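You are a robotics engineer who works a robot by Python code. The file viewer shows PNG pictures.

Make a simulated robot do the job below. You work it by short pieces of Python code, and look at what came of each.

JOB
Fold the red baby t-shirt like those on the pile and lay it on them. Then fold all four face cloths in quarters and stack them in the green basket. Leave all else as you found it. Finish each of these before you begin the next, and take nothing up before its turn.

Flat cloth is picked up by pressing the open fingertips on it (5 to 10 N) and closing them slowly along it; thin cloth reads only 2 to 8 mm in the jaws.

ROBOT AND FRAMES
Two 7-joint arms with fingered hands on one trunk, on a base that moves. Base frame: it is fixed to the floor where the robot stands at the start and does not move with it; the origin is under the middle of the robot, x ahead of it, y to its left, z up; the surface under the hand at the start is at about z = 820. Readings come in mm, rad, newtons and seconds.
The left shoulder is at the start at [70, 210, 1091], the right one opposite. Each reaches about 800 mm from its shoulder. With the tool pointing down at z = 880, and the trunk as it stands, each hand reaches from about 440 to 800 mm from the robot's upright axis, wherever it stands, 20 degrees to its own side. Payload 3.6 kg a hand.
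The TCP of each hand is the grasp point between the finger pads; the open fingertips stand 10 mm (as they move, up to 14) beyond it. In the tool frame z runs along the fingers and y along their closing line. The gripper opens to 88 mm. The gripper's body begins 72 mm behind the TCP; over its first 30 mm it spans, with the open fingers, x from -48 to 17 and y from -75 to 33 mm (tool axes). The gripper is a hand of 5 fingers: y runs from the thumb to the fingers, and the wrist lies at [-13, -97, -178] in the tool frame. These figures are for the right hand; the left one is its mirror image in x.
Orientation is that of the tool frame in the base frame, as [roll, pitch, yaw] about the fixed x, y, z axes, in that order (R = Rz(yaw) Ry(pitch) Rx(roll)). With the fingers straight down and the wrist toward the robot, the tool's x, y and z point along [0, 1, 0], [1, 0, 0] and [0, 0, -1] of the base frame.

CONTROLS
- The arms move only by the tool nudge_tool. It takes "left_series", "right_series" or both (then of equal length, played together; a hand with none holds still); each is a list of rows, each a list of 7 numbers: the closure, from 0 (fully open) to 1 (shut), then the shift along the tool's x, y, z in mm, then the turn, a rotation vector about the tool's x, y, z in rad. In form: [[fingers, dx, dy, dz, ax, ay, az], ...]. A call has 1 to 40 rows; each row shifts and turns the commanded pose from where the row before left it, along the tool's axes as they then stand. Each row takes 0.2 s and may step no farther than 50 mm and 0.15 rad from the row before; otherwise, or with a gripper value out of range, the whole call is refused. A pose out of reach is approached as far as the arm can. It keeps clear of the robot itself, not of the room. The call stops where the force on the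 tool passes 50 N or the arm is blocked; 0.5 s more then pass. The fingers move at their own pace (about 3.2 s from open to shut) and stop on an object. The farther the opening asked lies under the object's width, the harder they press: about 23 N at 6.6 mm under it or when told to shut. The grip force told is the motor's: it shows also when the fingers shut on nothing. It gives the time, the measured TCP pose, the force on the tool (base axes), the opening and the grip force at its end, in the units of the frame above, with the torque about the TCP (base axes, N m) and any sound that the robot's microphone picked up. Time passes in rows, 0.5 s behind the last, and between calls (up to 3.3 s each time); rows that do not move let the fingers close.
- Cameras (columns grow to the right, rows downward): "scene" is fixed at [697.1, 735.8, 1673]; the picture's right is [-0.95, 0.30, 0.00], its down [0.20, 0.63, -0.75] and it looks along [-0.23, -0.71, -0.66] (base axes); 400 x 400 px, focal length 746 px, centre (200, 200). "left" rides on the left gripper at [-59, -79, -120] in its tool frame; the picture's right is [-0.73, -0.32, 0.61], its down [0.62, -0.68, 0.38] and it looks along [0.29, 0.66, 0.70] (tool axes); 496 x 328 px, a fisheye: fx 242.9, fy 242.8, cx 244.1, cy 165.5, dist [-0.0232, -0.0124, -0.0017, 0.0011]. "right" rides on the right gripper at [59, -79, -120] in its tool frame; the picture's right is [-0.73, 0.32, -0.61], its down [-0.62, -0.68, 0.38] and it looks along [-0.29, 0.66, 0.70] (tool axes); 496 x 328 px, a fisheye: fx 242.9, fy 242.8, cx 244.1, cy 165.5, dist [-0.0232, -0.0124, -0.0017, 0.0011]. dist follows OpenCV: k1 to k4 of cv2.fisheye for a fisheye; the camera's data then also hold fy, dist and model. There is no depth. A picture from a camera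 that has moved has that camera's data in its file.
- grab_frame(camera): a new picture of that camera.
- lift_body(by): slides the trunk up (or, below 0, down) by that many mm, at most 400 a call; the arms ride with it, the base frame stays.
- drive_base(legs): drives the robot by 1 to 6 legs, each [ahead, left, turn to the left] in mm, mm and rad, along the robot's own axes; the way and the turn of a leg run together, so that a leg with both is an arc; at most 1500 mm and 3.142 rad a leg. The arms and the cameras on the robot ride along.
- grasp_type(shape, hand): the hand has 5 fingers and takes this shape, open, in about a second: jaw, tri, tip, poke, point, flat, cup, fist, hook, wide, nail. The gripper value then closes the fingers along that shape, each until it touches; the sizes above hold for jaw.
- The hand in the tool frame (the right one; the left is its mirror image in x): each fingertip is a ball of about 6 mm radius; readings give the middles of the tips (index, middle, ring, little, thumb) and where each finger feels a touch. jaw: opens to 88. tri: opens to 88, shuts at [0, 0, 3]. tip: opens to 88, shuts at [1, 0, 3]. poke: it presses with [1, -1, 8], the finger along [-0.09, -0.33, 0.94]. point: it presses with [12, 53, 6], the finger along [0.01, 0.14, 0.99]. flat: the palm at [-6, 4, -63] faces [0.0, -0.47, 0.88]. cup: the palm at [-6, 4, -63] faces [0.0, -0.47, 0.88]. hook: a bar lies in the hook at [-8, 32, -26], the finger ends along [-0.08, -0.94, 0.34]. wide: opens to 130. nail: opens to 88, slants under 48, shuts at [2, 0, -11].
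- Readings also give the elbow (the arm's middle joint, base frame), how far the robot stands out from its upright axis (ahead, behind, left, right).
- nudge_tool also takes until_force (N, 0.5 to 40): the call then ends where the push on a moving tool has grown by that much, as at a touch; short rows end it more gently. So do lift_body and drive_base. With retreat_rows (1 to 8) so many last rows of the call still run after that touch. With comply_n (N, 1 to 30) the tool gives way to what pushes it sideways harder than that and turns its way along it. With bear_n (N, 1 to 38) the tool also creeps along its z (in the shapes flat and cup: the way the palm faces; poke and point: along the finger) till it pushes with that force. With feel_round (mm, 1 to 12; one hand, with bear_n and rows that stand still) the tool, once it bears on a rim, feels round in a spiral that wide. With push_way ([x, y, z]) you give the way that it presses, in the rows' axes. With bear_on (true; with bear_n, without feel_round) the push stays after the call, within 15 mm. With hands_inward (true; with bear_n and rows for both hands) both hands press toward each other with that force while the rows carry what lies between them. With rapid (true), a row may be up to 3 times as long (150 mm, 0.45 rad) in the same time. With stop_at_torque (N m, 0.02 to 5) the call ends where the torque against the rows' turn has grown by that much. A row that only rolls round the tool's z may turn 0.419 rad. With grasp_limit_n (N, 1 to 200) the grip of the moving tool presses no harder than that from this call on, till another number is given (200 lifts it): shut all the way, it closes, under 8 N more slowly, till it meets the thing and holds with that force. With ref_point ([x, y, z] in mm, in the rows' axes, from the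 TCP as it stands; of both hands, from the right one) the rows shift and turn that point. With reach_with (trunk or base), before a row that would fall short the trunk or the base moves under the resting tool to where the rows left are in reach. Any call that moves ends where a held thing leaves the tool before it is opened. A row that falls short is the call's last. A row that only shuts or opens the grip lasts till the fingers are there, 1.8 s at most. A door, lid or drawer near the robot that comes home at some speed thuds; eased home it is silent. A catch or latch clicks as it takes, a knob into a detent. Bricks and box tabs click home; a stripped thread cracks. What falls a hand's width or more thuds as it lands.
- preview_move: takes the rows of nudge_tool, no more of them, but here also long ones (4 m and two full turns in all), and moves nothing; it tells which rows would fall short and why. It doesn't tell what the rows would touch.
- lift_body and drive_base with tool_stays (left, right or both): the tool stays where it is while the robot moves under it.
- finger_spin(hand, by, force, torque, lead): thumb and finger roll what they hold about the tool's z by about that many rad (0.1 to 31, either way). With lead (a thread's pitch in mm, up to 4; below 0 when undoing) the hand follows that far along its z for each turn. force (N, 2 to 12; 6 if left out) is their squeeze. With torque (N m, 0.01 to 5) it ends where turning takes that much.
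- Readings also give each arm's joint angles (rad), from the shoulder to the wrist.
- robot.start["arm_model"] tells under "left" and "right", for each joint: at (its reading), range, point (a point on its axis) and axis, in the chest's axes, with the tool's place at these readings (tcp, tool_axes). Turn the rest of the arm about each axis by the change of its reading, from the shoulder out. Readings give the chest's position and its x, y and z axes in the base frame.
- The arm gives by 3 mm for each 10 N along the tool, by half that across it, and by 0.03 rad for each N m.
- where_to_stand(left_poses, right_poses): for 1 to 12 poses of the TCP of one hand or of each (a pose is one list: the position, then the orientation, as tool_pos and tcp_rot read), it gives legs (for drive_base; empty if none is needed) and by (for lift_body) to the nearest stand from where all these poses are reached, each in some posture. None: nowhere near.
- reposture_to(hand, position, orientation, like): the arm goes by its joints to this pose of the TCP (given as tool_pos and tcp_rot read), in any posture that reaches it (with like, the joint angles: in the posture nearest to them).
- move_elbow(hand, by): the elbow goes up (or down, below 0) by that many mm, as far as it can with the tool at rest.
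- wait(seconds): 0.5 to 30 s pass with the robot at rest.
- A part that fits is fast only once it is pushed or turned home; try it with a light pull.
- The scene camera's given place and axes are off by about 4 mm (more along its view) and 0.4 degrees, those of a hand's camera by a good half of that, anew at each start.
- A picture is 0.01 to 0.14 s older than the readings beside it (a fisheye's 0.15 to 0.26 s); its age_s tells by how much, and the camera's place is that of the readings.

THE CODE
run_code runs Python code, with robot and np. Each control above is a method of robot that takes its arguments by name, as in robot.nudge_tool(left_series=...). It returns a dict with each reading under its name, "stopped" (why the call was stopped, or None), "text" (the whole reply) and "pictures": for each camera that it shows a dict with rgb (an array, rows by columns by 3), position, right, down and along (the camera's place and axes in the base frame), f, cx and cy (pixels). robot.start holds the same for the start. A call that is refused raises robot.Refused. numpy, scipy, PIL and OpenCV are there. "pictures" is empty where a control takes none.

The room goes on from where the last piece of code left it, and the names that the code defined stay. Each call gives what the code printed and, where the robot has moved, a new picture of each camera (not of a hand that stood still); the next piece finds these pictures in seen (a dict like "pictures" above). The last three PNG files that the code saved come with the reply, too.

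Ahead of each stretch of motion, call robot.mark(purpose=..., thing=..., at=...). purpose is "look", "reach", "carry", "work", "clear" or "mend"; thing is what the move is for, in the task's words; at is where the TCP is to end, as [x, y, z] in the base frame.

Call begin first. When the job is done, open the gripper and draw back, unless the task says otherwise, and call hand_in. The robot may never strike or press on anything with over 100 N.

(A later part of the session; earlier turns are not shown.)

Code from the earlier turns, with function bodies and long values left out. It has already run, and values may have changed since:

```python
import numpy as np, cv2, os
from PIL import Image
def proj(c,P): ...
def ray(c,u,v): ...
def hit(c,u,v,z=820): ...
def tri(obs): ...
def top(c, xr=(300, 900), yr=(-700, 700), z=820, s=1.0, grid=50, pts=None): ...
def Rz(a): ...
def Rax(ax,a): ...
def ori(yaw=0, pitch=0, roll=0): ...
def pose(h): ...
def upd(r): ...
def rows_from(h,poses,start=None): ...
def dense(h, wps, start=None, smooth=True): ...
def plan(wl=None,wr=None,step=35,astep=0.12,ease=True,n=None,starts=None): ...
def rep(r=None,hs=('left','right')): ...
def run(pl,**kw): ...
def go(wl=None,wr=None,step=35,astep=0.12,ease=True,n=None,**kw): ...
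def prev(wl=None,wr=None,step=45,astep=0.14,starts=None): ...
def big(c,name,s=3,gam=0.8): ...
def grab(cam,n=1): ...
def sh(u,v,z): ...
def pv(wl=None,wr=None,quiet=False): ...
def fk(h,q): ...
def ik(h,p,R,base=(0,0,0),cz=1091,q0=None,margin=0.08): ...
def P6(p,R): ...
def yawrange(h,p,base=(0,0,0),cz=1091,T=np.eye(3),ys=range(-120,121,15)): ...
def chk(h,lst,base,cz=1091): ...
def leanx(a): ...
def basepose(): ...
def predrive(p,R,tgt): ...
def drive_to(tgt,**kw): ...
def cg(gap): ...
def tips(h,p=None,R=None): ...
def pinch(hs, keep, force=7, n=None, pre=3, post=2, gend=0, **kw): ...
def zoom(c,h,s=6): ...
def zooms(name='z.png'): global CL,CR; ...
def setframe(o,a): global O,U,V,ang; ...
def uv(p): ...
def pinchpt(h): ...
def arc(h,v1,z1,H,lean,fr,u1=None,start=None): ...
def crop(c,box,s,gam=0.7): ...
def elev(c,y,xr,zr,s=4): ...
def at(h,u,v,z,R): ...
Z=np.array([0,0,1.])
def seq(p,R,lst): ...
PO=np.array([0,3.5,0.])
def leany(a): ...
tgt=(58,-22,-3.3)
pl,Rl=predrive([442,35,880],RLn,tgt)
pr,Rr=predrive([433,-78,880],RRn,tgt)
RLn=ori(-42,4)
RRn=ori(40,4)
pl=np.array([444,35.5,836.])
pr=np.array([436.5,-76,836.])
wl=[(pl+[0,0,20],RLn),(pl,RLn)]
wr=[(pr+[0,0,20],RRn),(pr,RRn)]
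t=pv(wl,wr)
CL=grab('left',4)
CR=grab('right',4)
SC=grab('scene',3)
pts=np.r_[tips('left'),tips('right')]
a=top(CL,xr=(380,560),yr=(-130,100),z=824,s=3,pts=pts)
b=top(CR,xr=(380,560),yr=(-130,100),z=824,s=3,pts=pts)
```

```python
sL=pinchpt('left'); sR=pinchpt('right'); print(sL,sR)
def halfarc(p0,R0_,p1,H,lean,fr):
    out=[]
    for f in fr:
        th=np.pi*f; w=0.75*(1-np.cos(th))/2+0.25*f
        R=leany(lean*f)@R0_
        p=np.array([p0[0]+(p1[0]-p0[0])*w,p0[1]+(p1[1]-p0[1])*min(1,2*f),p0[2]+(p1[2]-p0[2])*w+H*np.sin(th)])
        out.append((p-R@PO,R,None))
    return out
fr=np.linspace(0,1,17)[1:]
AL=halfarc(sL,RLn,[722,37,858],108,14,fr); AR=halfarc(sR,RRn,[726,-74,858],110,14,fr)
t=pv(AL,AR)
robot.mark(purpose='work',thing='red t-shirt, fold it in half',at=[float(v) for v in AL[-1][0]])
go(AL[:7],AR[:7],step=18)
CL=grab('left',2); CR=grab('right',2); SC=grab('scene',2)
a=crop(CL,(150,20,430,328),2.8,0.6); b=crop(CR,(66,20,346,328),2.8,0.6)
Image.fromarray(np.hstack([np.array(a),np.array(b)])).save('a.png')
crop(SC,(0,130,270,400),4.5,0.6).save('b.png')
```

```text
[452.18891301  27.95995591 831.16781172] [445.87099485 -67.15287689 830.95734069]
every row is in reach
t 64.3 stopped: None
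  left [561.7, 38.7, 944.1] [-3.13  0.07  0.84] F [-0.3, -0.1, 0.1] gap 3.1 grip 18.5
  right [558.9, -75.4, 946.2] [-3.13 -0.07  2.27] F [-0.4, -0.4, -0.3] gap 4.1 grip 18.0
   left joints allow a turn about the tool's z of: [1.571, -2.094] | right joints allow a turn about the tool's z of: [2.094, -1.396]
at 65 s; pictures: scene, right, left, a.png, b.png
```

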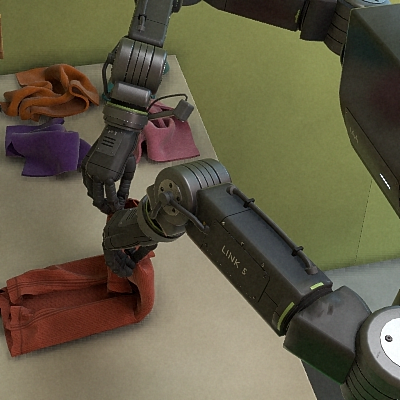

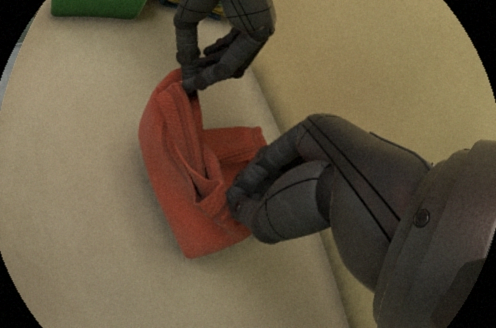

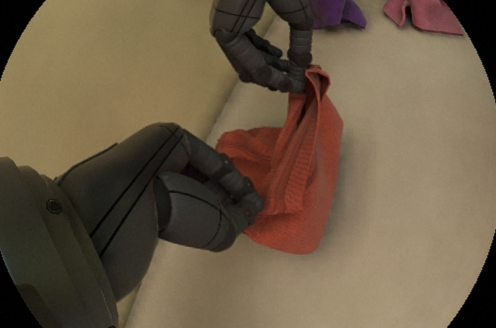

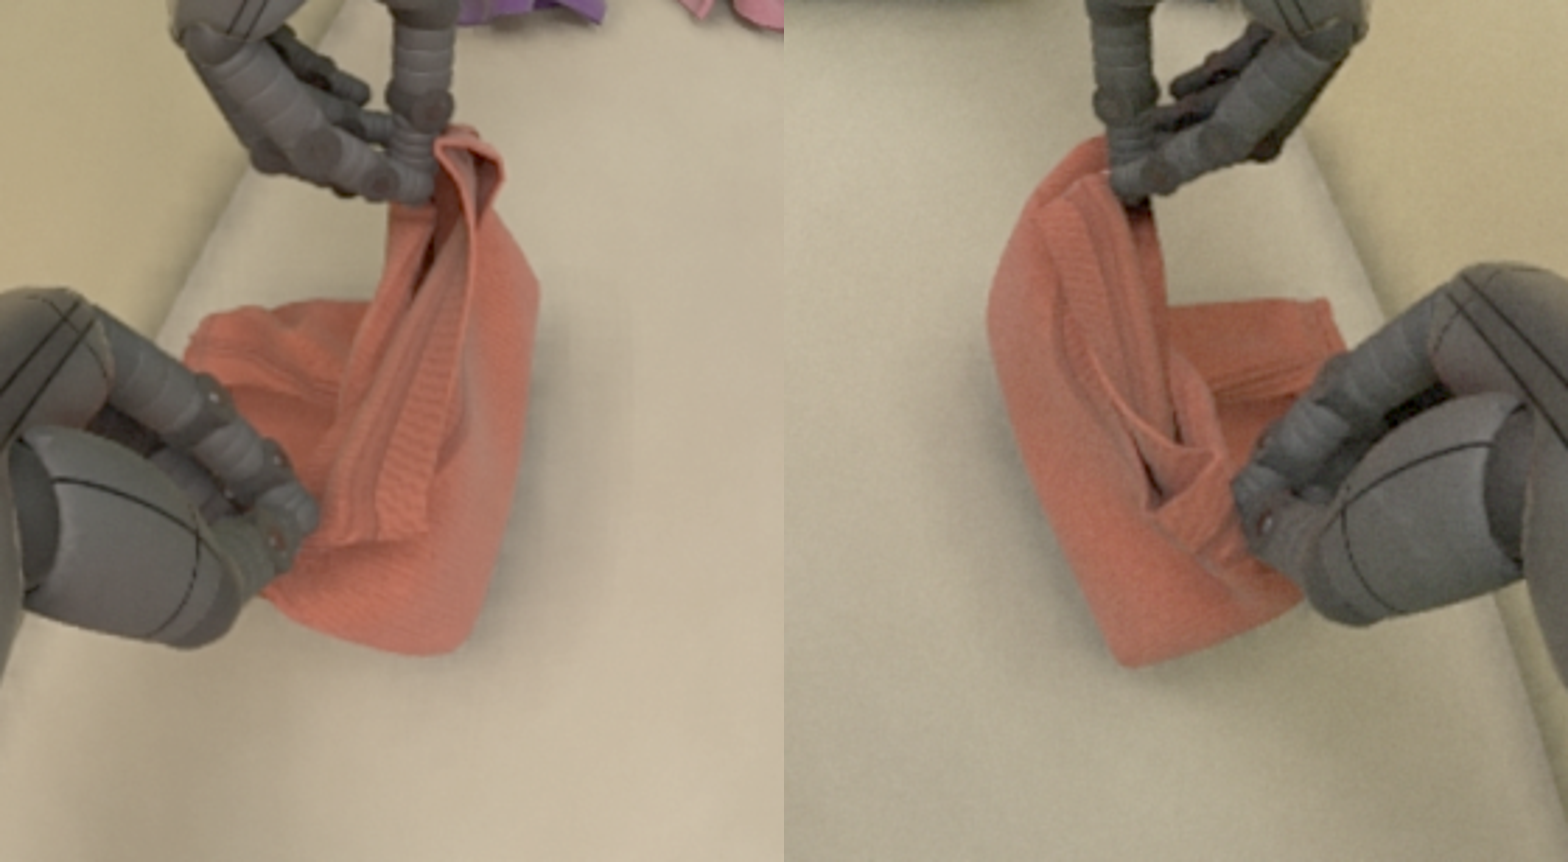

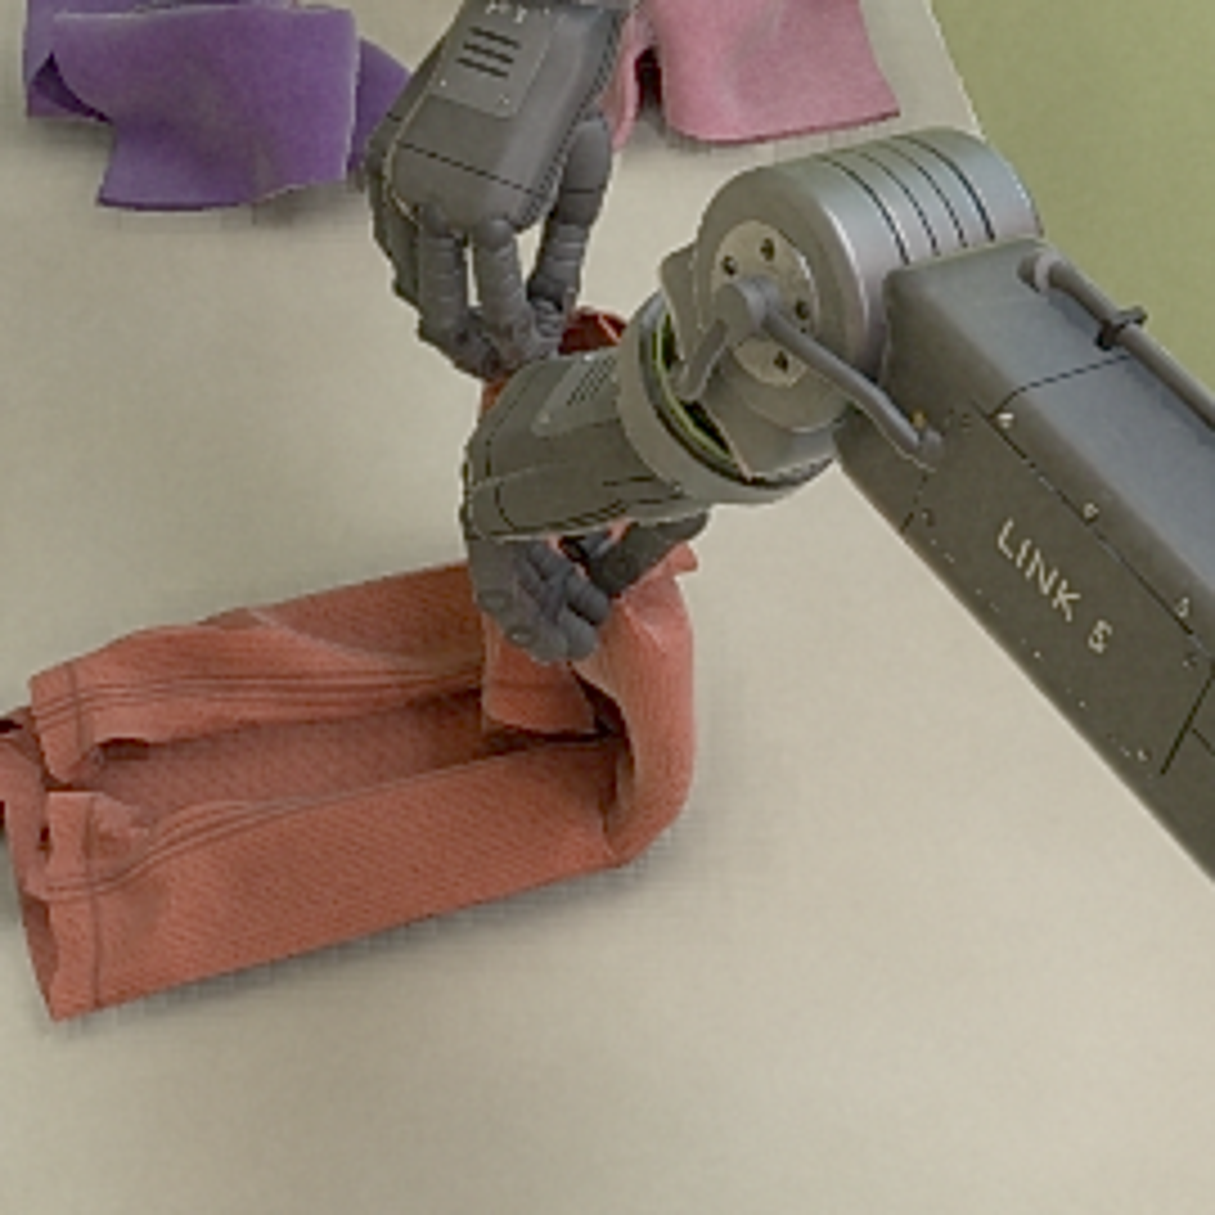

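```python
def tailarc(A,extra):
    out=[]; n=len(A)
    for i,(p,R,g) in enumerate(A):
        pp=p+R@PO; R2=leany(extra*(i+1)/n)@R; out.append((pp-R2@PO,R2,None))
    return out
best=0
for ex in (4,8,12,16):
    t=pv(tailarc(AL[7:],ex),tailarc(AR[7:],ex),quiet=True); print(ex,t[:150])
    if t.startswith('every'): best=ex
go(tailarc(AL[7:],best),tailarc(AR[7:],best),step=18)
CL=grab('left',2); CR=grab('right',2); SC=grab('scene',2)
a=crop(CL,(150,20,430,328),2.8,0.6); b=crop(CR,(66,20,346,328),2.8,0.6)
Image.fromarray(np.hstack([np.array(a),np.array(b)])).save('a.png')
crop(SC,(0,160,240,400),4.5,0.6).save('b.png')
a=top(CL,xr=(520,820),yr=(-140,100),z=835,s=2.6); b=top(CR,xr=(520,820),yr=(-140,100),z=835,s=2.6)
Image.fromarray(np.hstack([np.array(a),np.array(b)])).save('c.png')
```

```text
4 every row is in reach
8 right hand would fall short: row 9 (row 9: the arm is stretched; short by 8.0 mm and 0.017 rad; no clear posture reaches the last pose from here; it d
12 right hand would fall short: row 8, 9 (row 8: the arm is stretched; short by 4.0 mm and 0.0 rad; no clear posture reaches the last pose from here; it 
16 left hand would fall short: row 9 (row 9: joint 6 at its end (1 is at the shoulder); short by 4.0 mm and 0.0 rad; the last pose is in reach with the t
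t 68.5 stopped: None
  left [719.8, 39.3, 857.3] [-2.97  0.21  0.86] F [0.4, -0.5, 0.0] gap 3.1 grip 18.3
  right [722.5, -76.4, 857.9] [-2.96 -0.2   2.24] F [0.1, 0.1, -0.1] gap 4.1 grip 18.2
   left joints allow a turn about the tool's z of: [0.349, -1.571] | right joints allow a turn about the tool's z of: [1.222, 0.0]
at 69 s; pictures: scene, right, left, a.png, b.png, c.png
```

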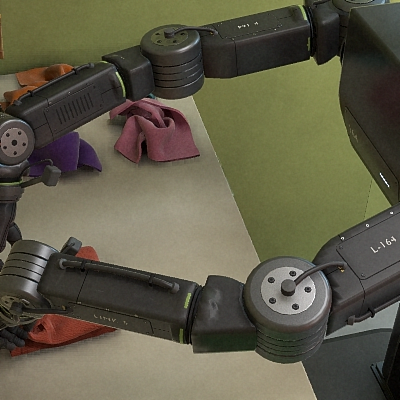

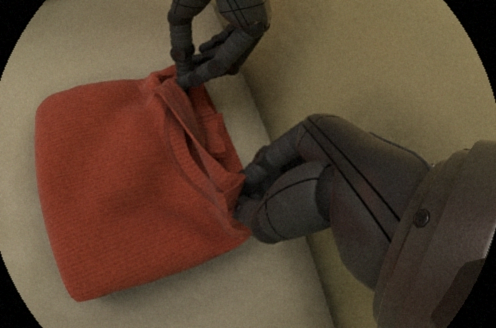

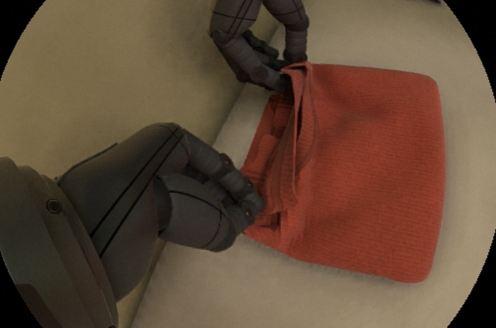

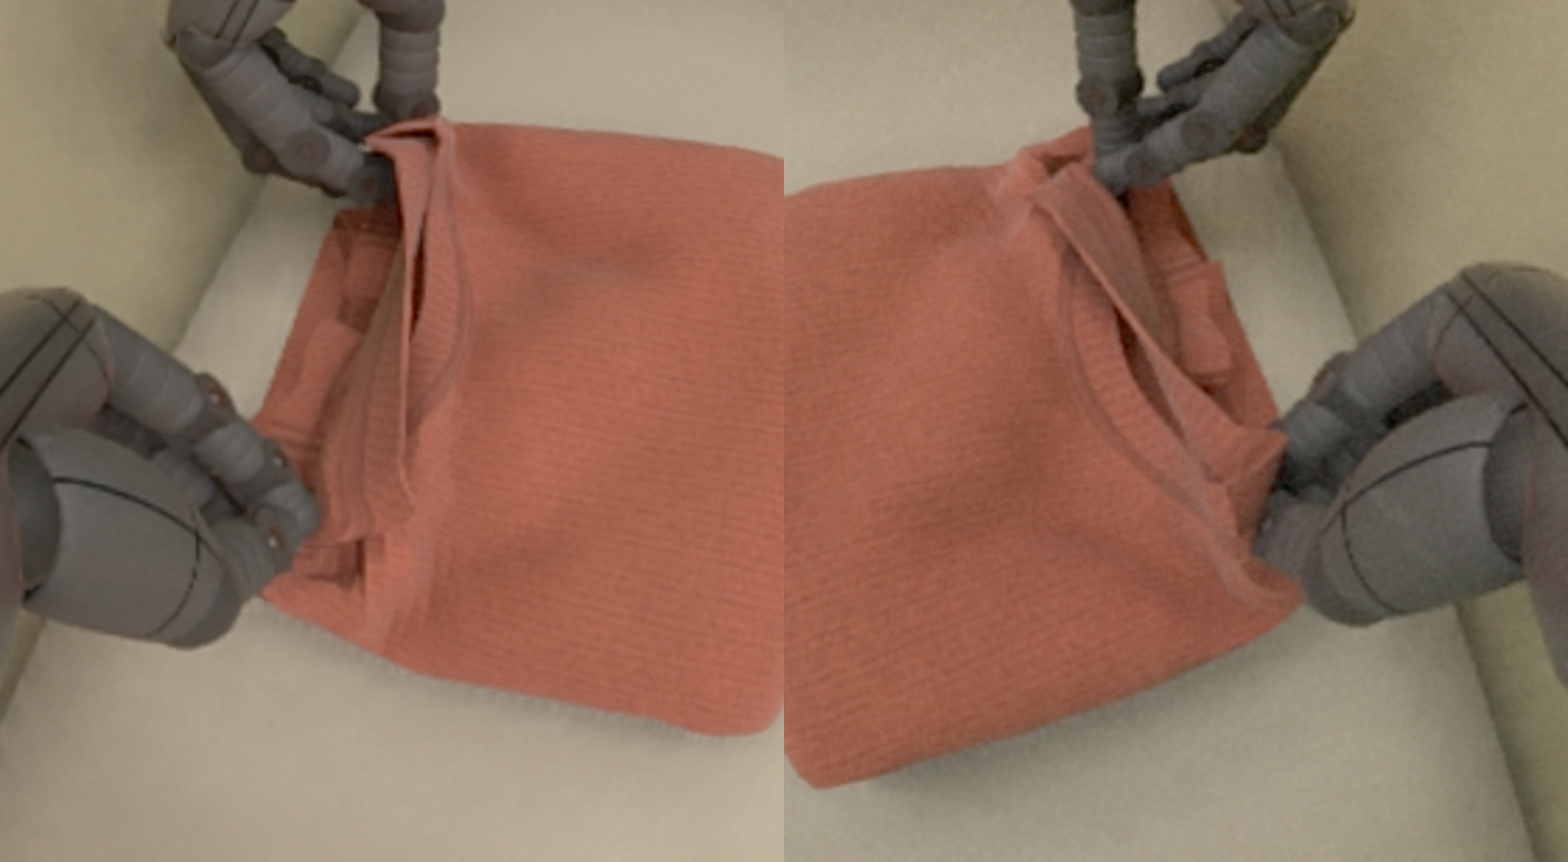

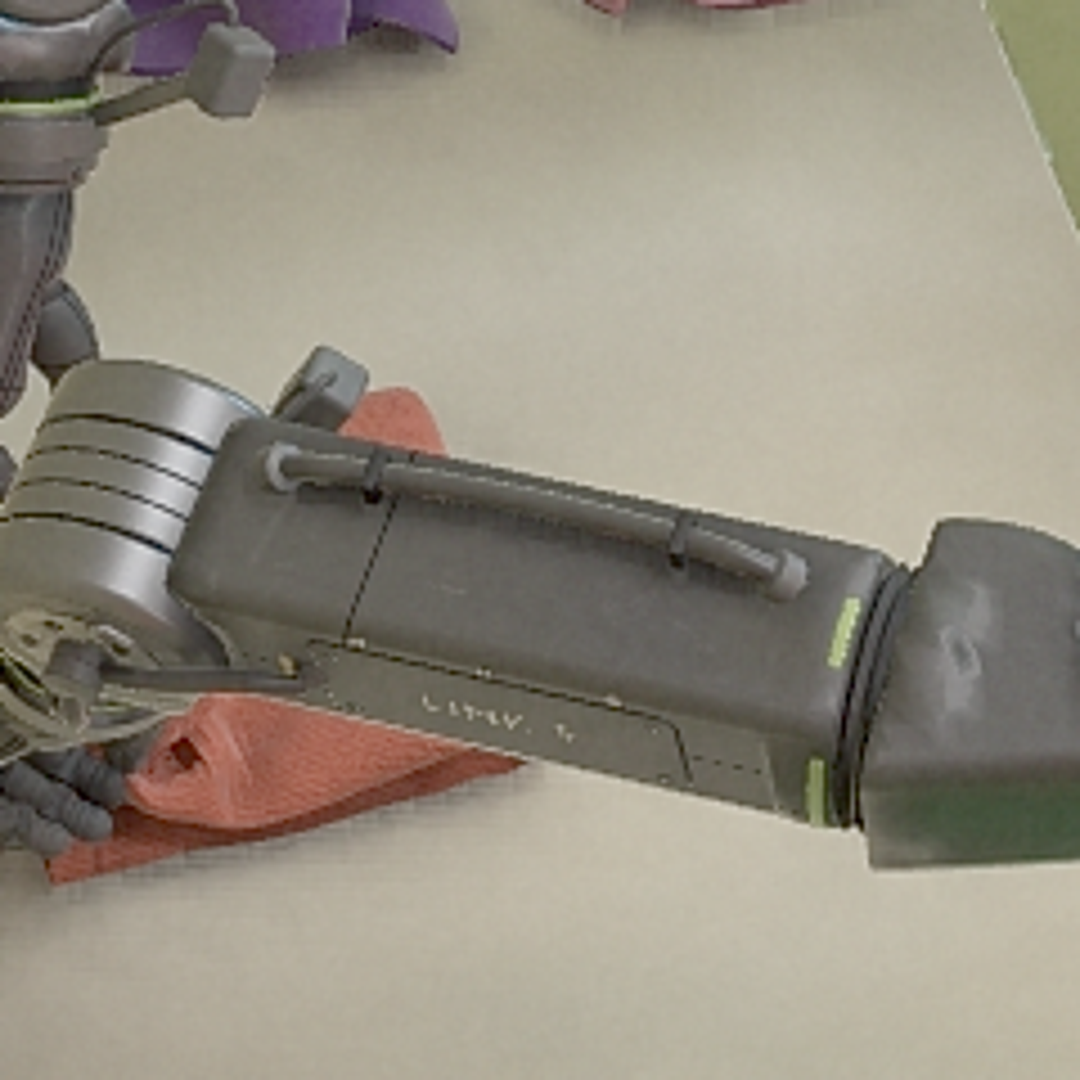

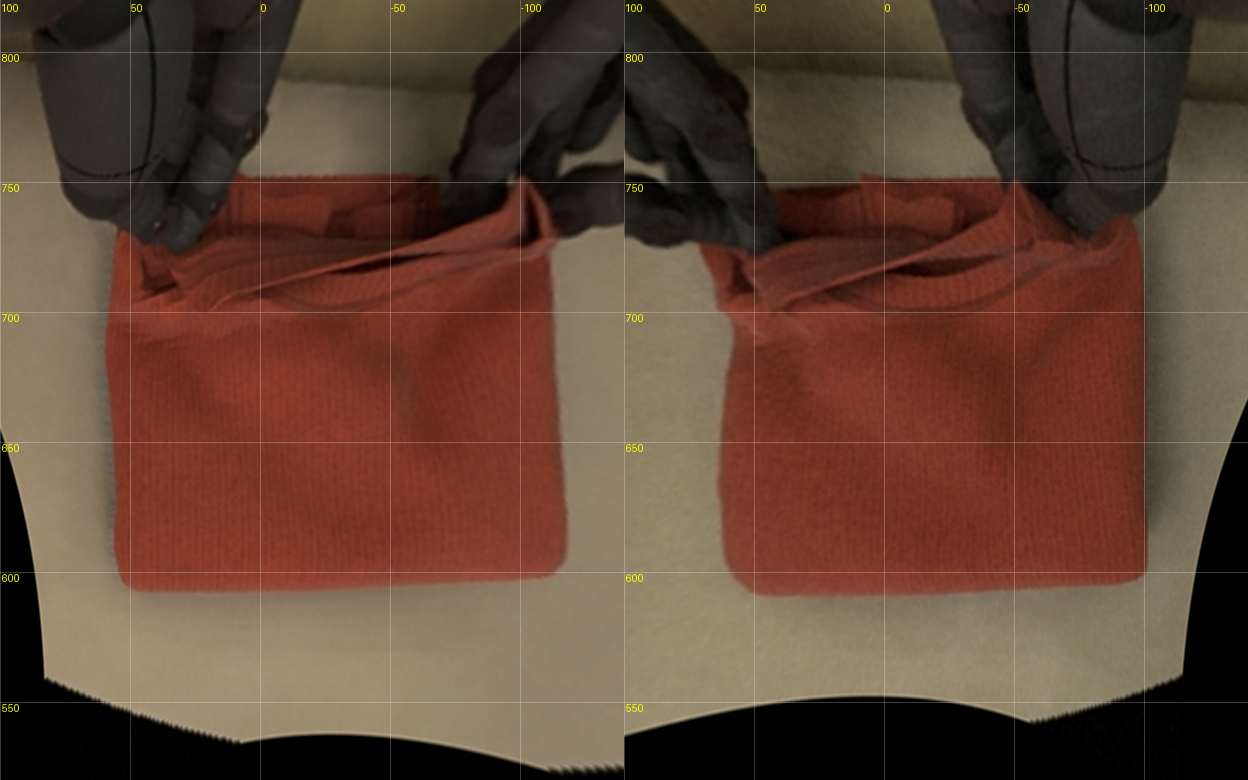

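```python
pL,RLc=pose('left'); pR,RRc=pose('right'); X=np.array([1.,0,0]); Y=np.array([0,1.,0])
def rel(p,R,s):
    L=[(0*X-2*Z,-2,cg(9)),(2*X-3*Z+s*1*Y,-5,cg(15)),(4*X-3*Z+s*2*Y,-8,cg(21)),(6*X-2*Z+s*3*Y,-11,cg(26)),(7*X+4*Z+s*4*Y,-14,cg(26)),(6*X+18*Z+s*6*Y,-16,cg(26)),(-4*X+40*Z+s*9*Y,-18,cg(30)),(-30*X+58*Z+s*12*Y,-18,cg(34)),(-60*X+62*Z+s*14*Y,-18,cg(38)),(-80*X+60*Z+s*14*Y,-18,cg(40))]
    return [(p+d,leany(a)@R,g) for d,a,g in L]
pl={'left':rel(pL,RLc,1),'right':rel(pR,RRc,-1)}
robot.mark(purpose='clear',thing='red t-shirt, shoulders',at=[float(v) for v in pl['left'][-1][0]])
run(pl)
CL=grab('left',2); CR=grab('right',2); SC=grab('scene',2)
a=crop(CL,(150,20,430,328),2.8,0.6); b=crop(CR,(66,20,346,328),2.8,0.6)
Image.fromarray(np.hstack([np.array(a),np.array(b)])).save('a.png')
crop(SC,(0,160,240,400),4.5,0.6).save('b.png')
a=top(CL,xr=(520,820),yr=(-140,100),z=845,s=2.6); b=top(CR,xr=(520,820),yr=(-140,100),z=845,s=2.6)
Image.fromarray(np.hstack([np.array(a),np.array(b)])).save('c.png')
```

```text
t 73.0 stopped: None
  left [638.9, 52.9, 917.5] [3.08 0.   0.84] F [0.9, -0.3, 0.6] gap 39.4 grip 0.0
  right [642.2, -90.6, 918.0] [ 3.08 -0.01  2.27] F [0.1, -0.6, -0.6] gap 37.7 grip 0.1
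   left joints allow a turn about the tool's z of: [1.396, -2.094] | right joints allow a turn about the tool's z of: [2.094, -1.222]
at 73 s; pictures: scene, right, left, a.png, b.png, c.png
```

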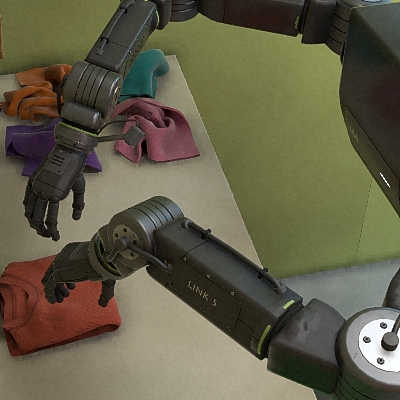

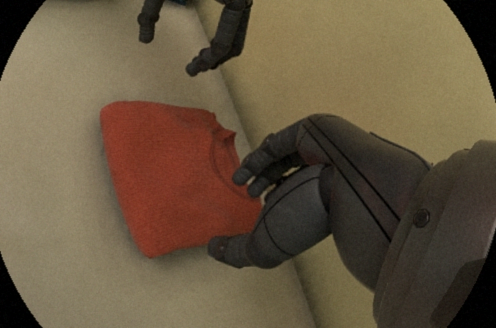

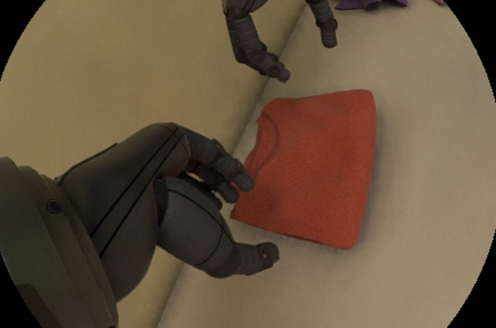

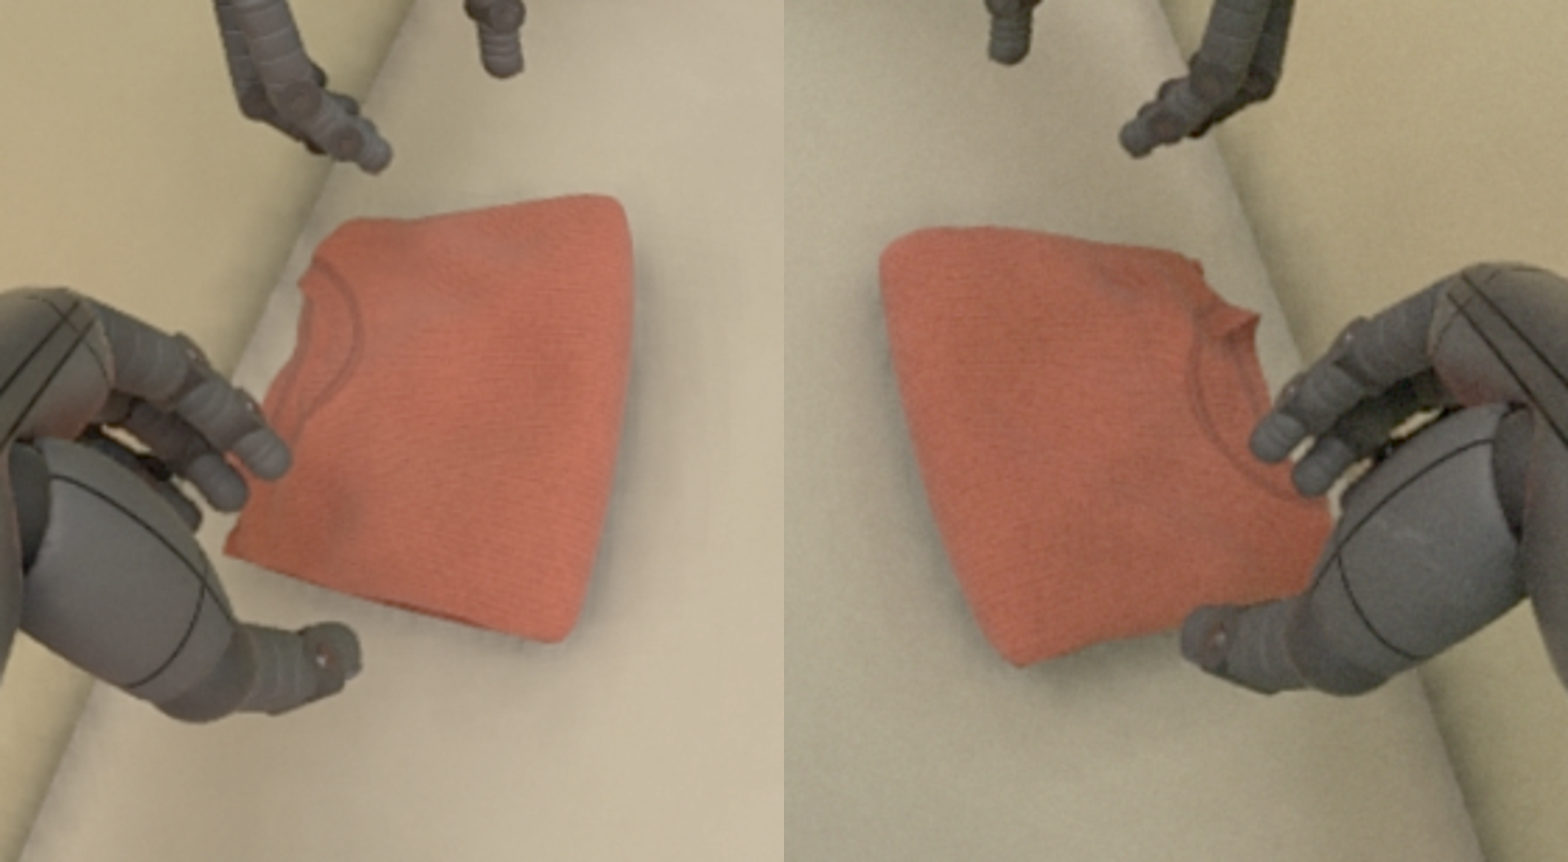

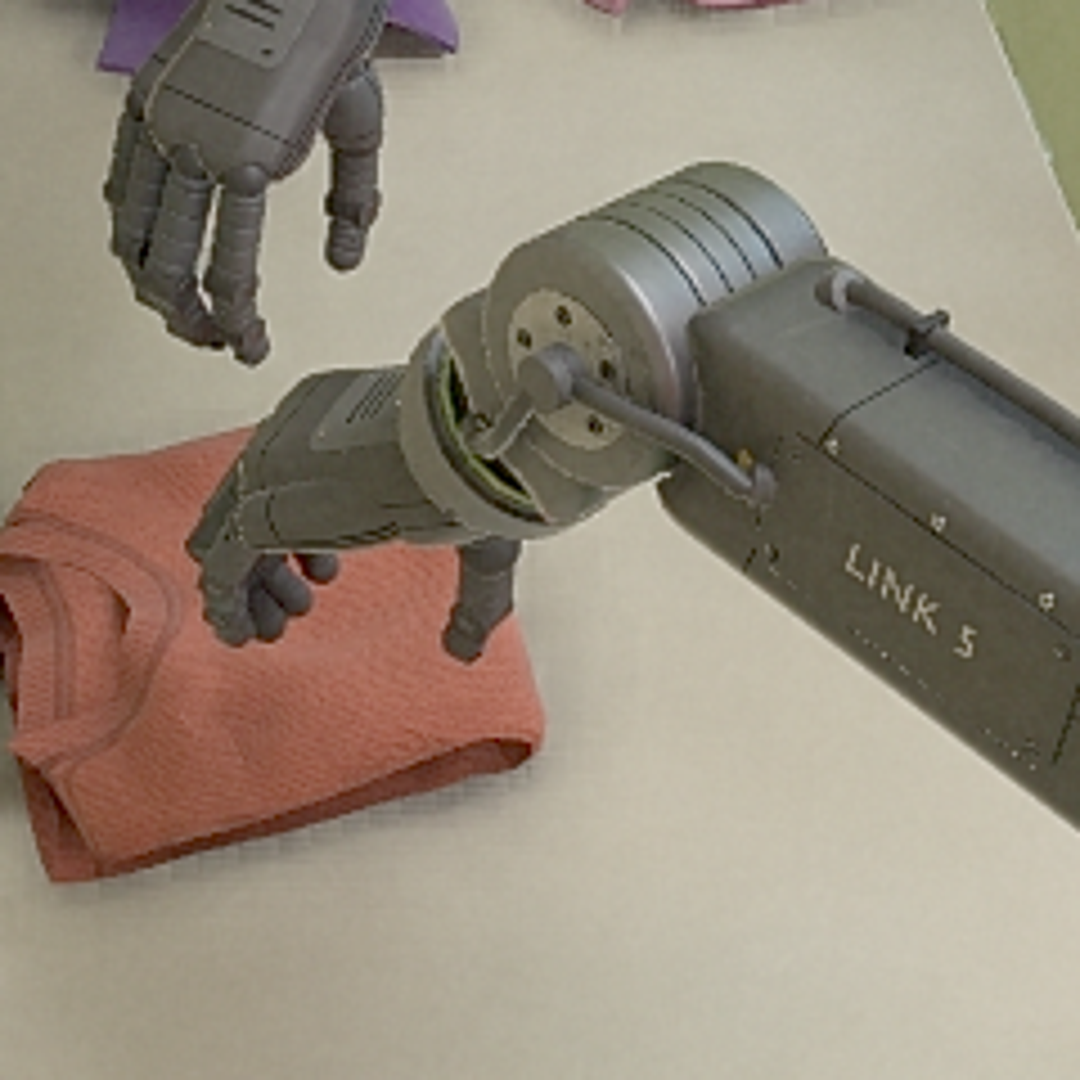

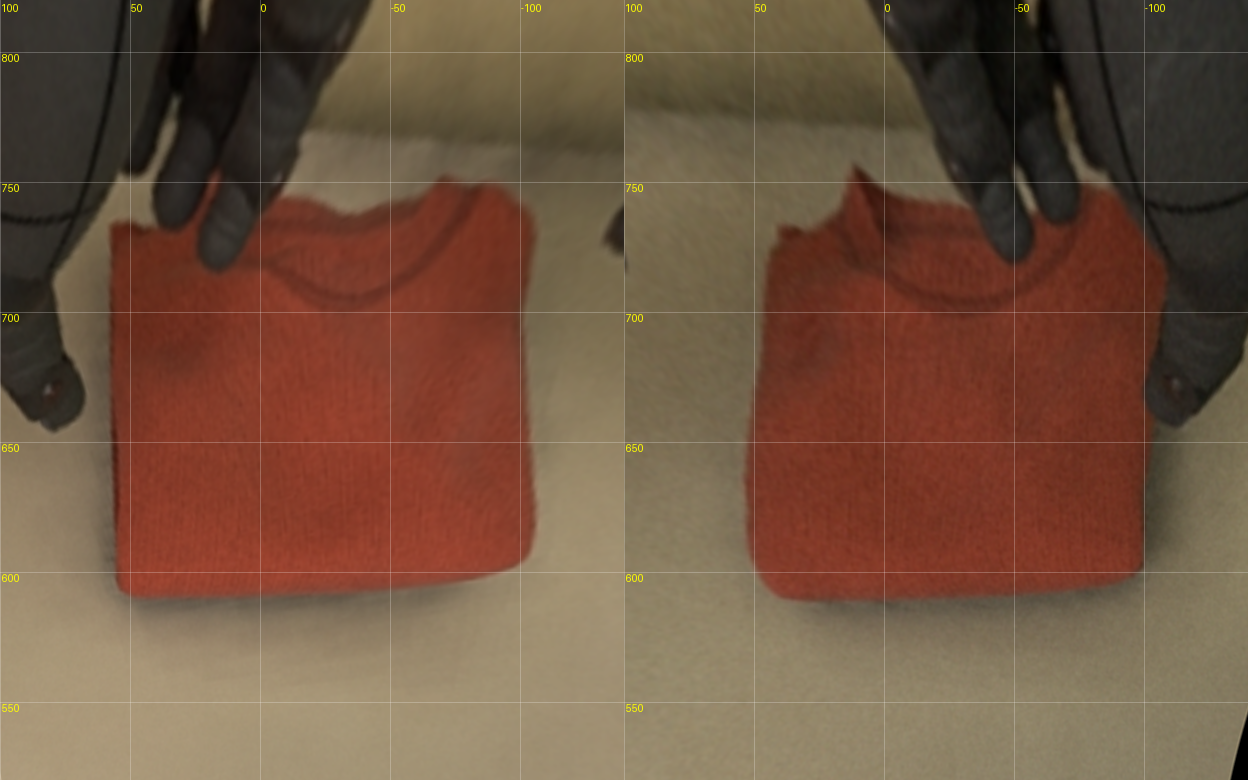

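```python
RLc=ori(-30,9); RRc=ori(32,9)
pl=np.array([606,28,840.]); pr=np.array([611,-74,840.])
wl=[(pl+[0,2,38],RLc,cg(42)),(pl,RLc)]; wr=[(pr+[0,-2,38],RRc,cg(42)),(pr,RRc)]
t=pv(wl,wr)
if t.startswith('every'):
    robot.mark(purpose='reach',thing='folded red t-shirt',at=[606,28,835])
    go(wl,wr,step=18)
    CL=grab('left',2); CR=grab('right',2)
    a=crop(CL,(150,20,430,328),2.8,0.6); b=crop(CR,(66,20,346,328),2.8,0.6)
    Image.fromarray(np.hstack([np.array(a),np.array(b)])).save('a.png')
```

```text
every row is in reach
t 75.0 stopped: None
  left [606.2, 28.1, 840.0] [ 2.98 -0.    1.05] F [-0.1, -0.5, 1.5] gap 41.5 grip 0.0
  right [612.0, -74.5, 840.4] [2.98 0.   2.13] F [-0.3, -0.3, 0.2] gap 40.6 grip 0.0
   left joints allow a turn about the tool's z of: [2.443, -2.443] | right joints allow a turn about the tool's z of: [2.443, -0.349]
at 75 s; pictures: scene, right, left, a.png
```

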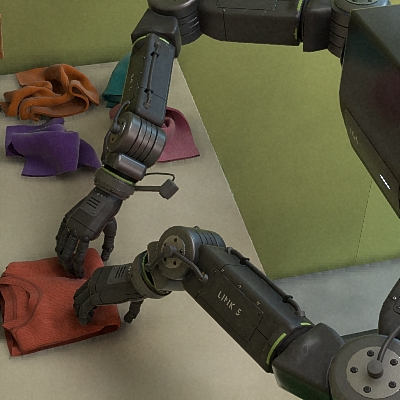

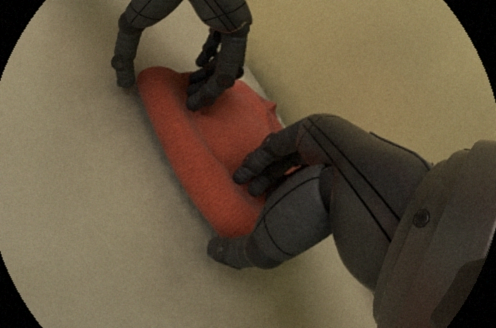

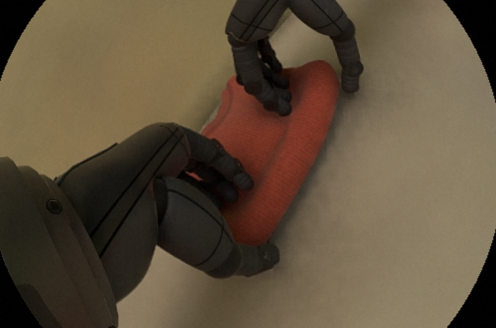

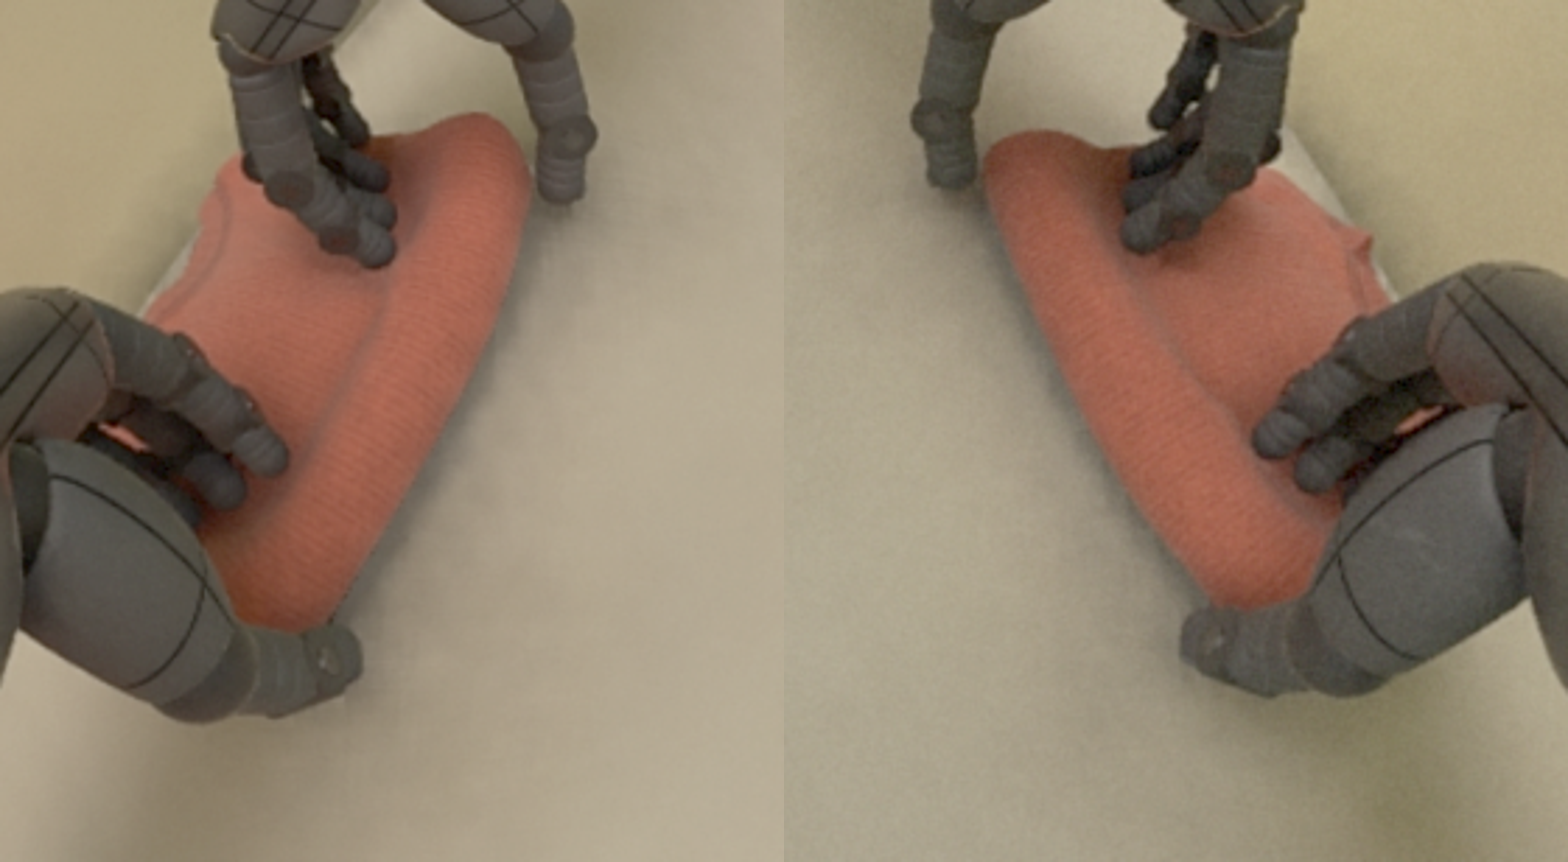

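```python
def both(name='a.png'):
    global CL,CR
    CL=grab('left',2); CR=grab('right',2)
    a=crop(CL,(150,20,430,328),2.8,0.6); b=crop(CR,(66,20,346,328),2.8,0.6)
    Image.fromarray(np.hstack([np.array(a),np.array(b)])).save(name)
r=pinch(('left','right'),{'left':0.8,'right':0.8},force=6,grasp_limit_n=16)
both()
```

```text
t 78.5 stopped: None
  left [618.7, 20.5, 835.7] [ 2.98 -0.    1.05] F [-0.9, -0.1, 4.6] gap 12.1 grip 15.8
  right [624.3, -66.0, 835.8] [2.98 0.   2.13] F [-2.3, -1.0, 5.3] gap 12.8 grip 15.6
   left_mean force: [-1.29, 0.41, 4.47] | right_mean force: [-2.28, -1.27, 5.63] | left joints allow a turn about the tool's z of: [2.094, -2.443] | right joints allow a turn about the tool's z of: [2.269, -0.349]
left [[-5.3, 11.8, 2.5], [8.6, 11.8, 1.3], [22.7, 9.0, 0.7], [35.7, 9.6, -10.2], [-1.1, -4.5, 0.3]]
right [[5.1, 11.6, 3.1], [-10.3, 11.9, 1.5], [-22.9, 9.3, 0.5], [-35.4, 8.8, -10.5], [1.5, -4.2, -0.6]]
at 79 s; pictures: scene, right, left, a.png
```

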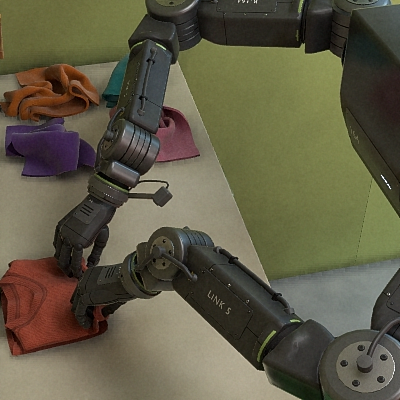

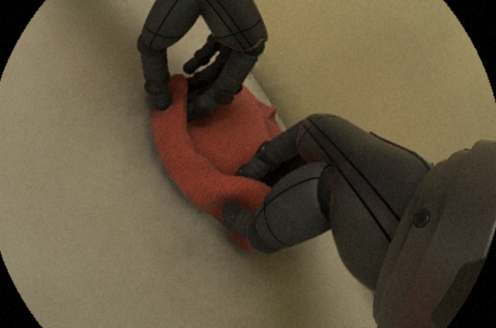

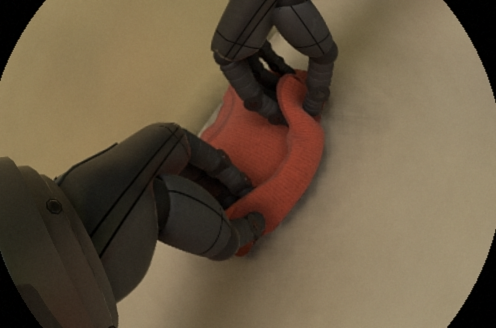

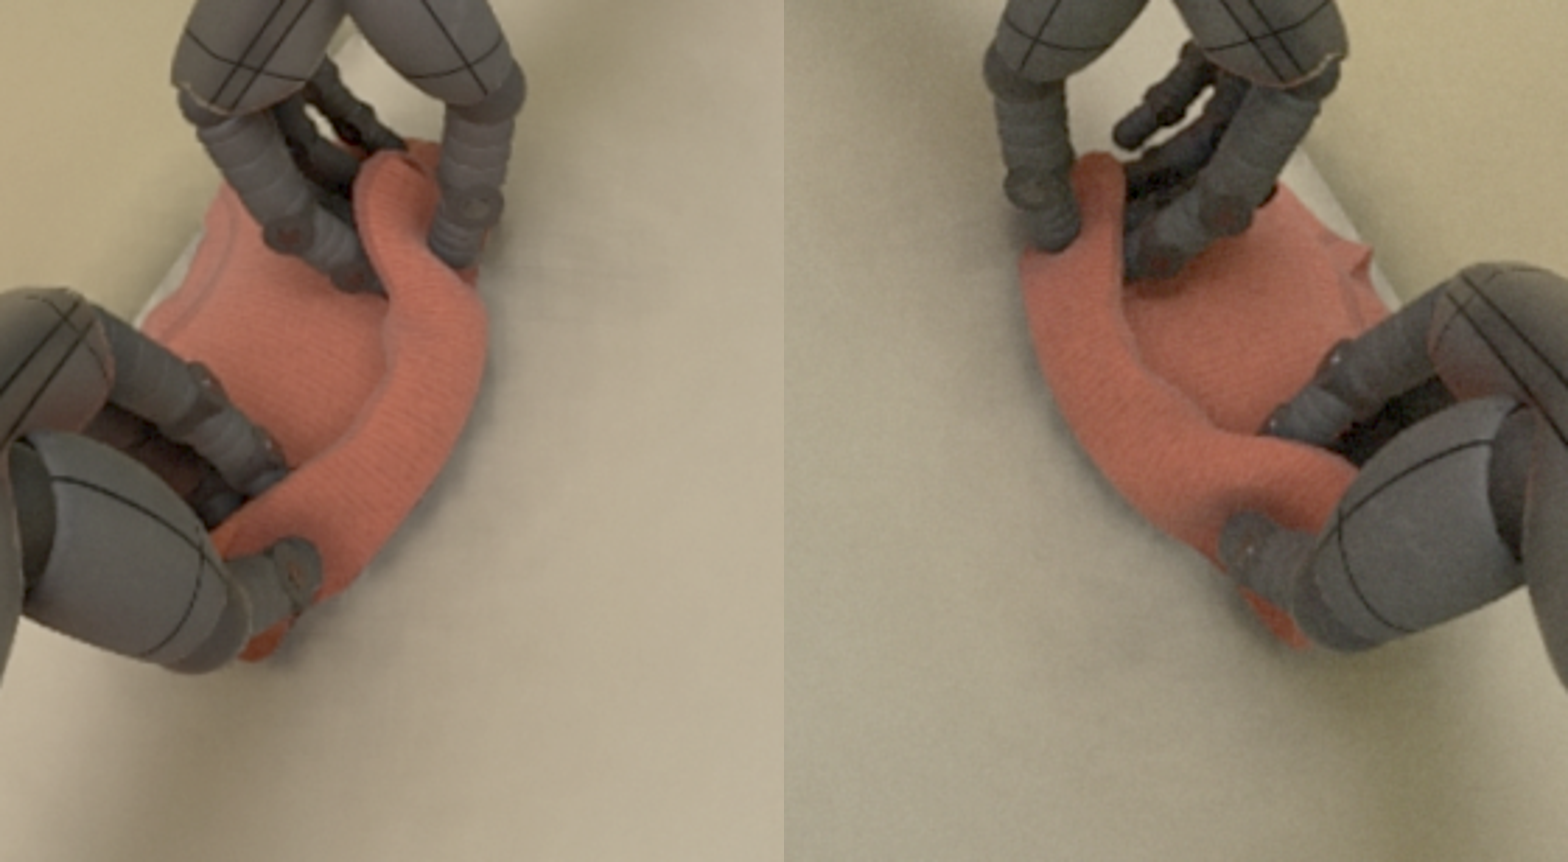

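```python
pL,RL0=pose('left'); pR,RR0=pose('right')
def lift(p,R,s): return [(p+[4,2*s,30],leany(-5)@R),(p+[14,5*s,90],leany(-16)@R),(p+[30,6*s,150],leany(-26)@R),(p+[40,6*s,200],leany(-32)@R)]
wl=lift(pL,RL0,1); wr=lift(pR,RR0,-1)
t=pv(wl,wr)
if t.startswith('every'):
    robot.mark(purpose='carry',thing='folded red t-shirt',at=[655,490,897])
    go(wl,wr,step=18)
    both(); SC=grab('scene',2); crop(SC,(0,60,260,400),3.5,0.6).save('b.png')
```

```text
every row is in reach
t 81.7 stopped: None
  left [660.3, 25.9, 1033.6] [ 2.49 -0.27  1.11] F [-1.4, 0.7, 0.0] gap 9.2 grip 16.4
  right [665.4, -70.8, 1032.6] [2.49 0.29 2.06] F [-0.7, -0.1, -0.5] gap 7.0 grip 16.0
   left joints allow a turn about the tool's z of: [3.665, -0.524] | right joints allow a turn about the tool's z of: [0.698, -0.524]
at 83 s; pictures: scene, right, left, a.png, b.png
```

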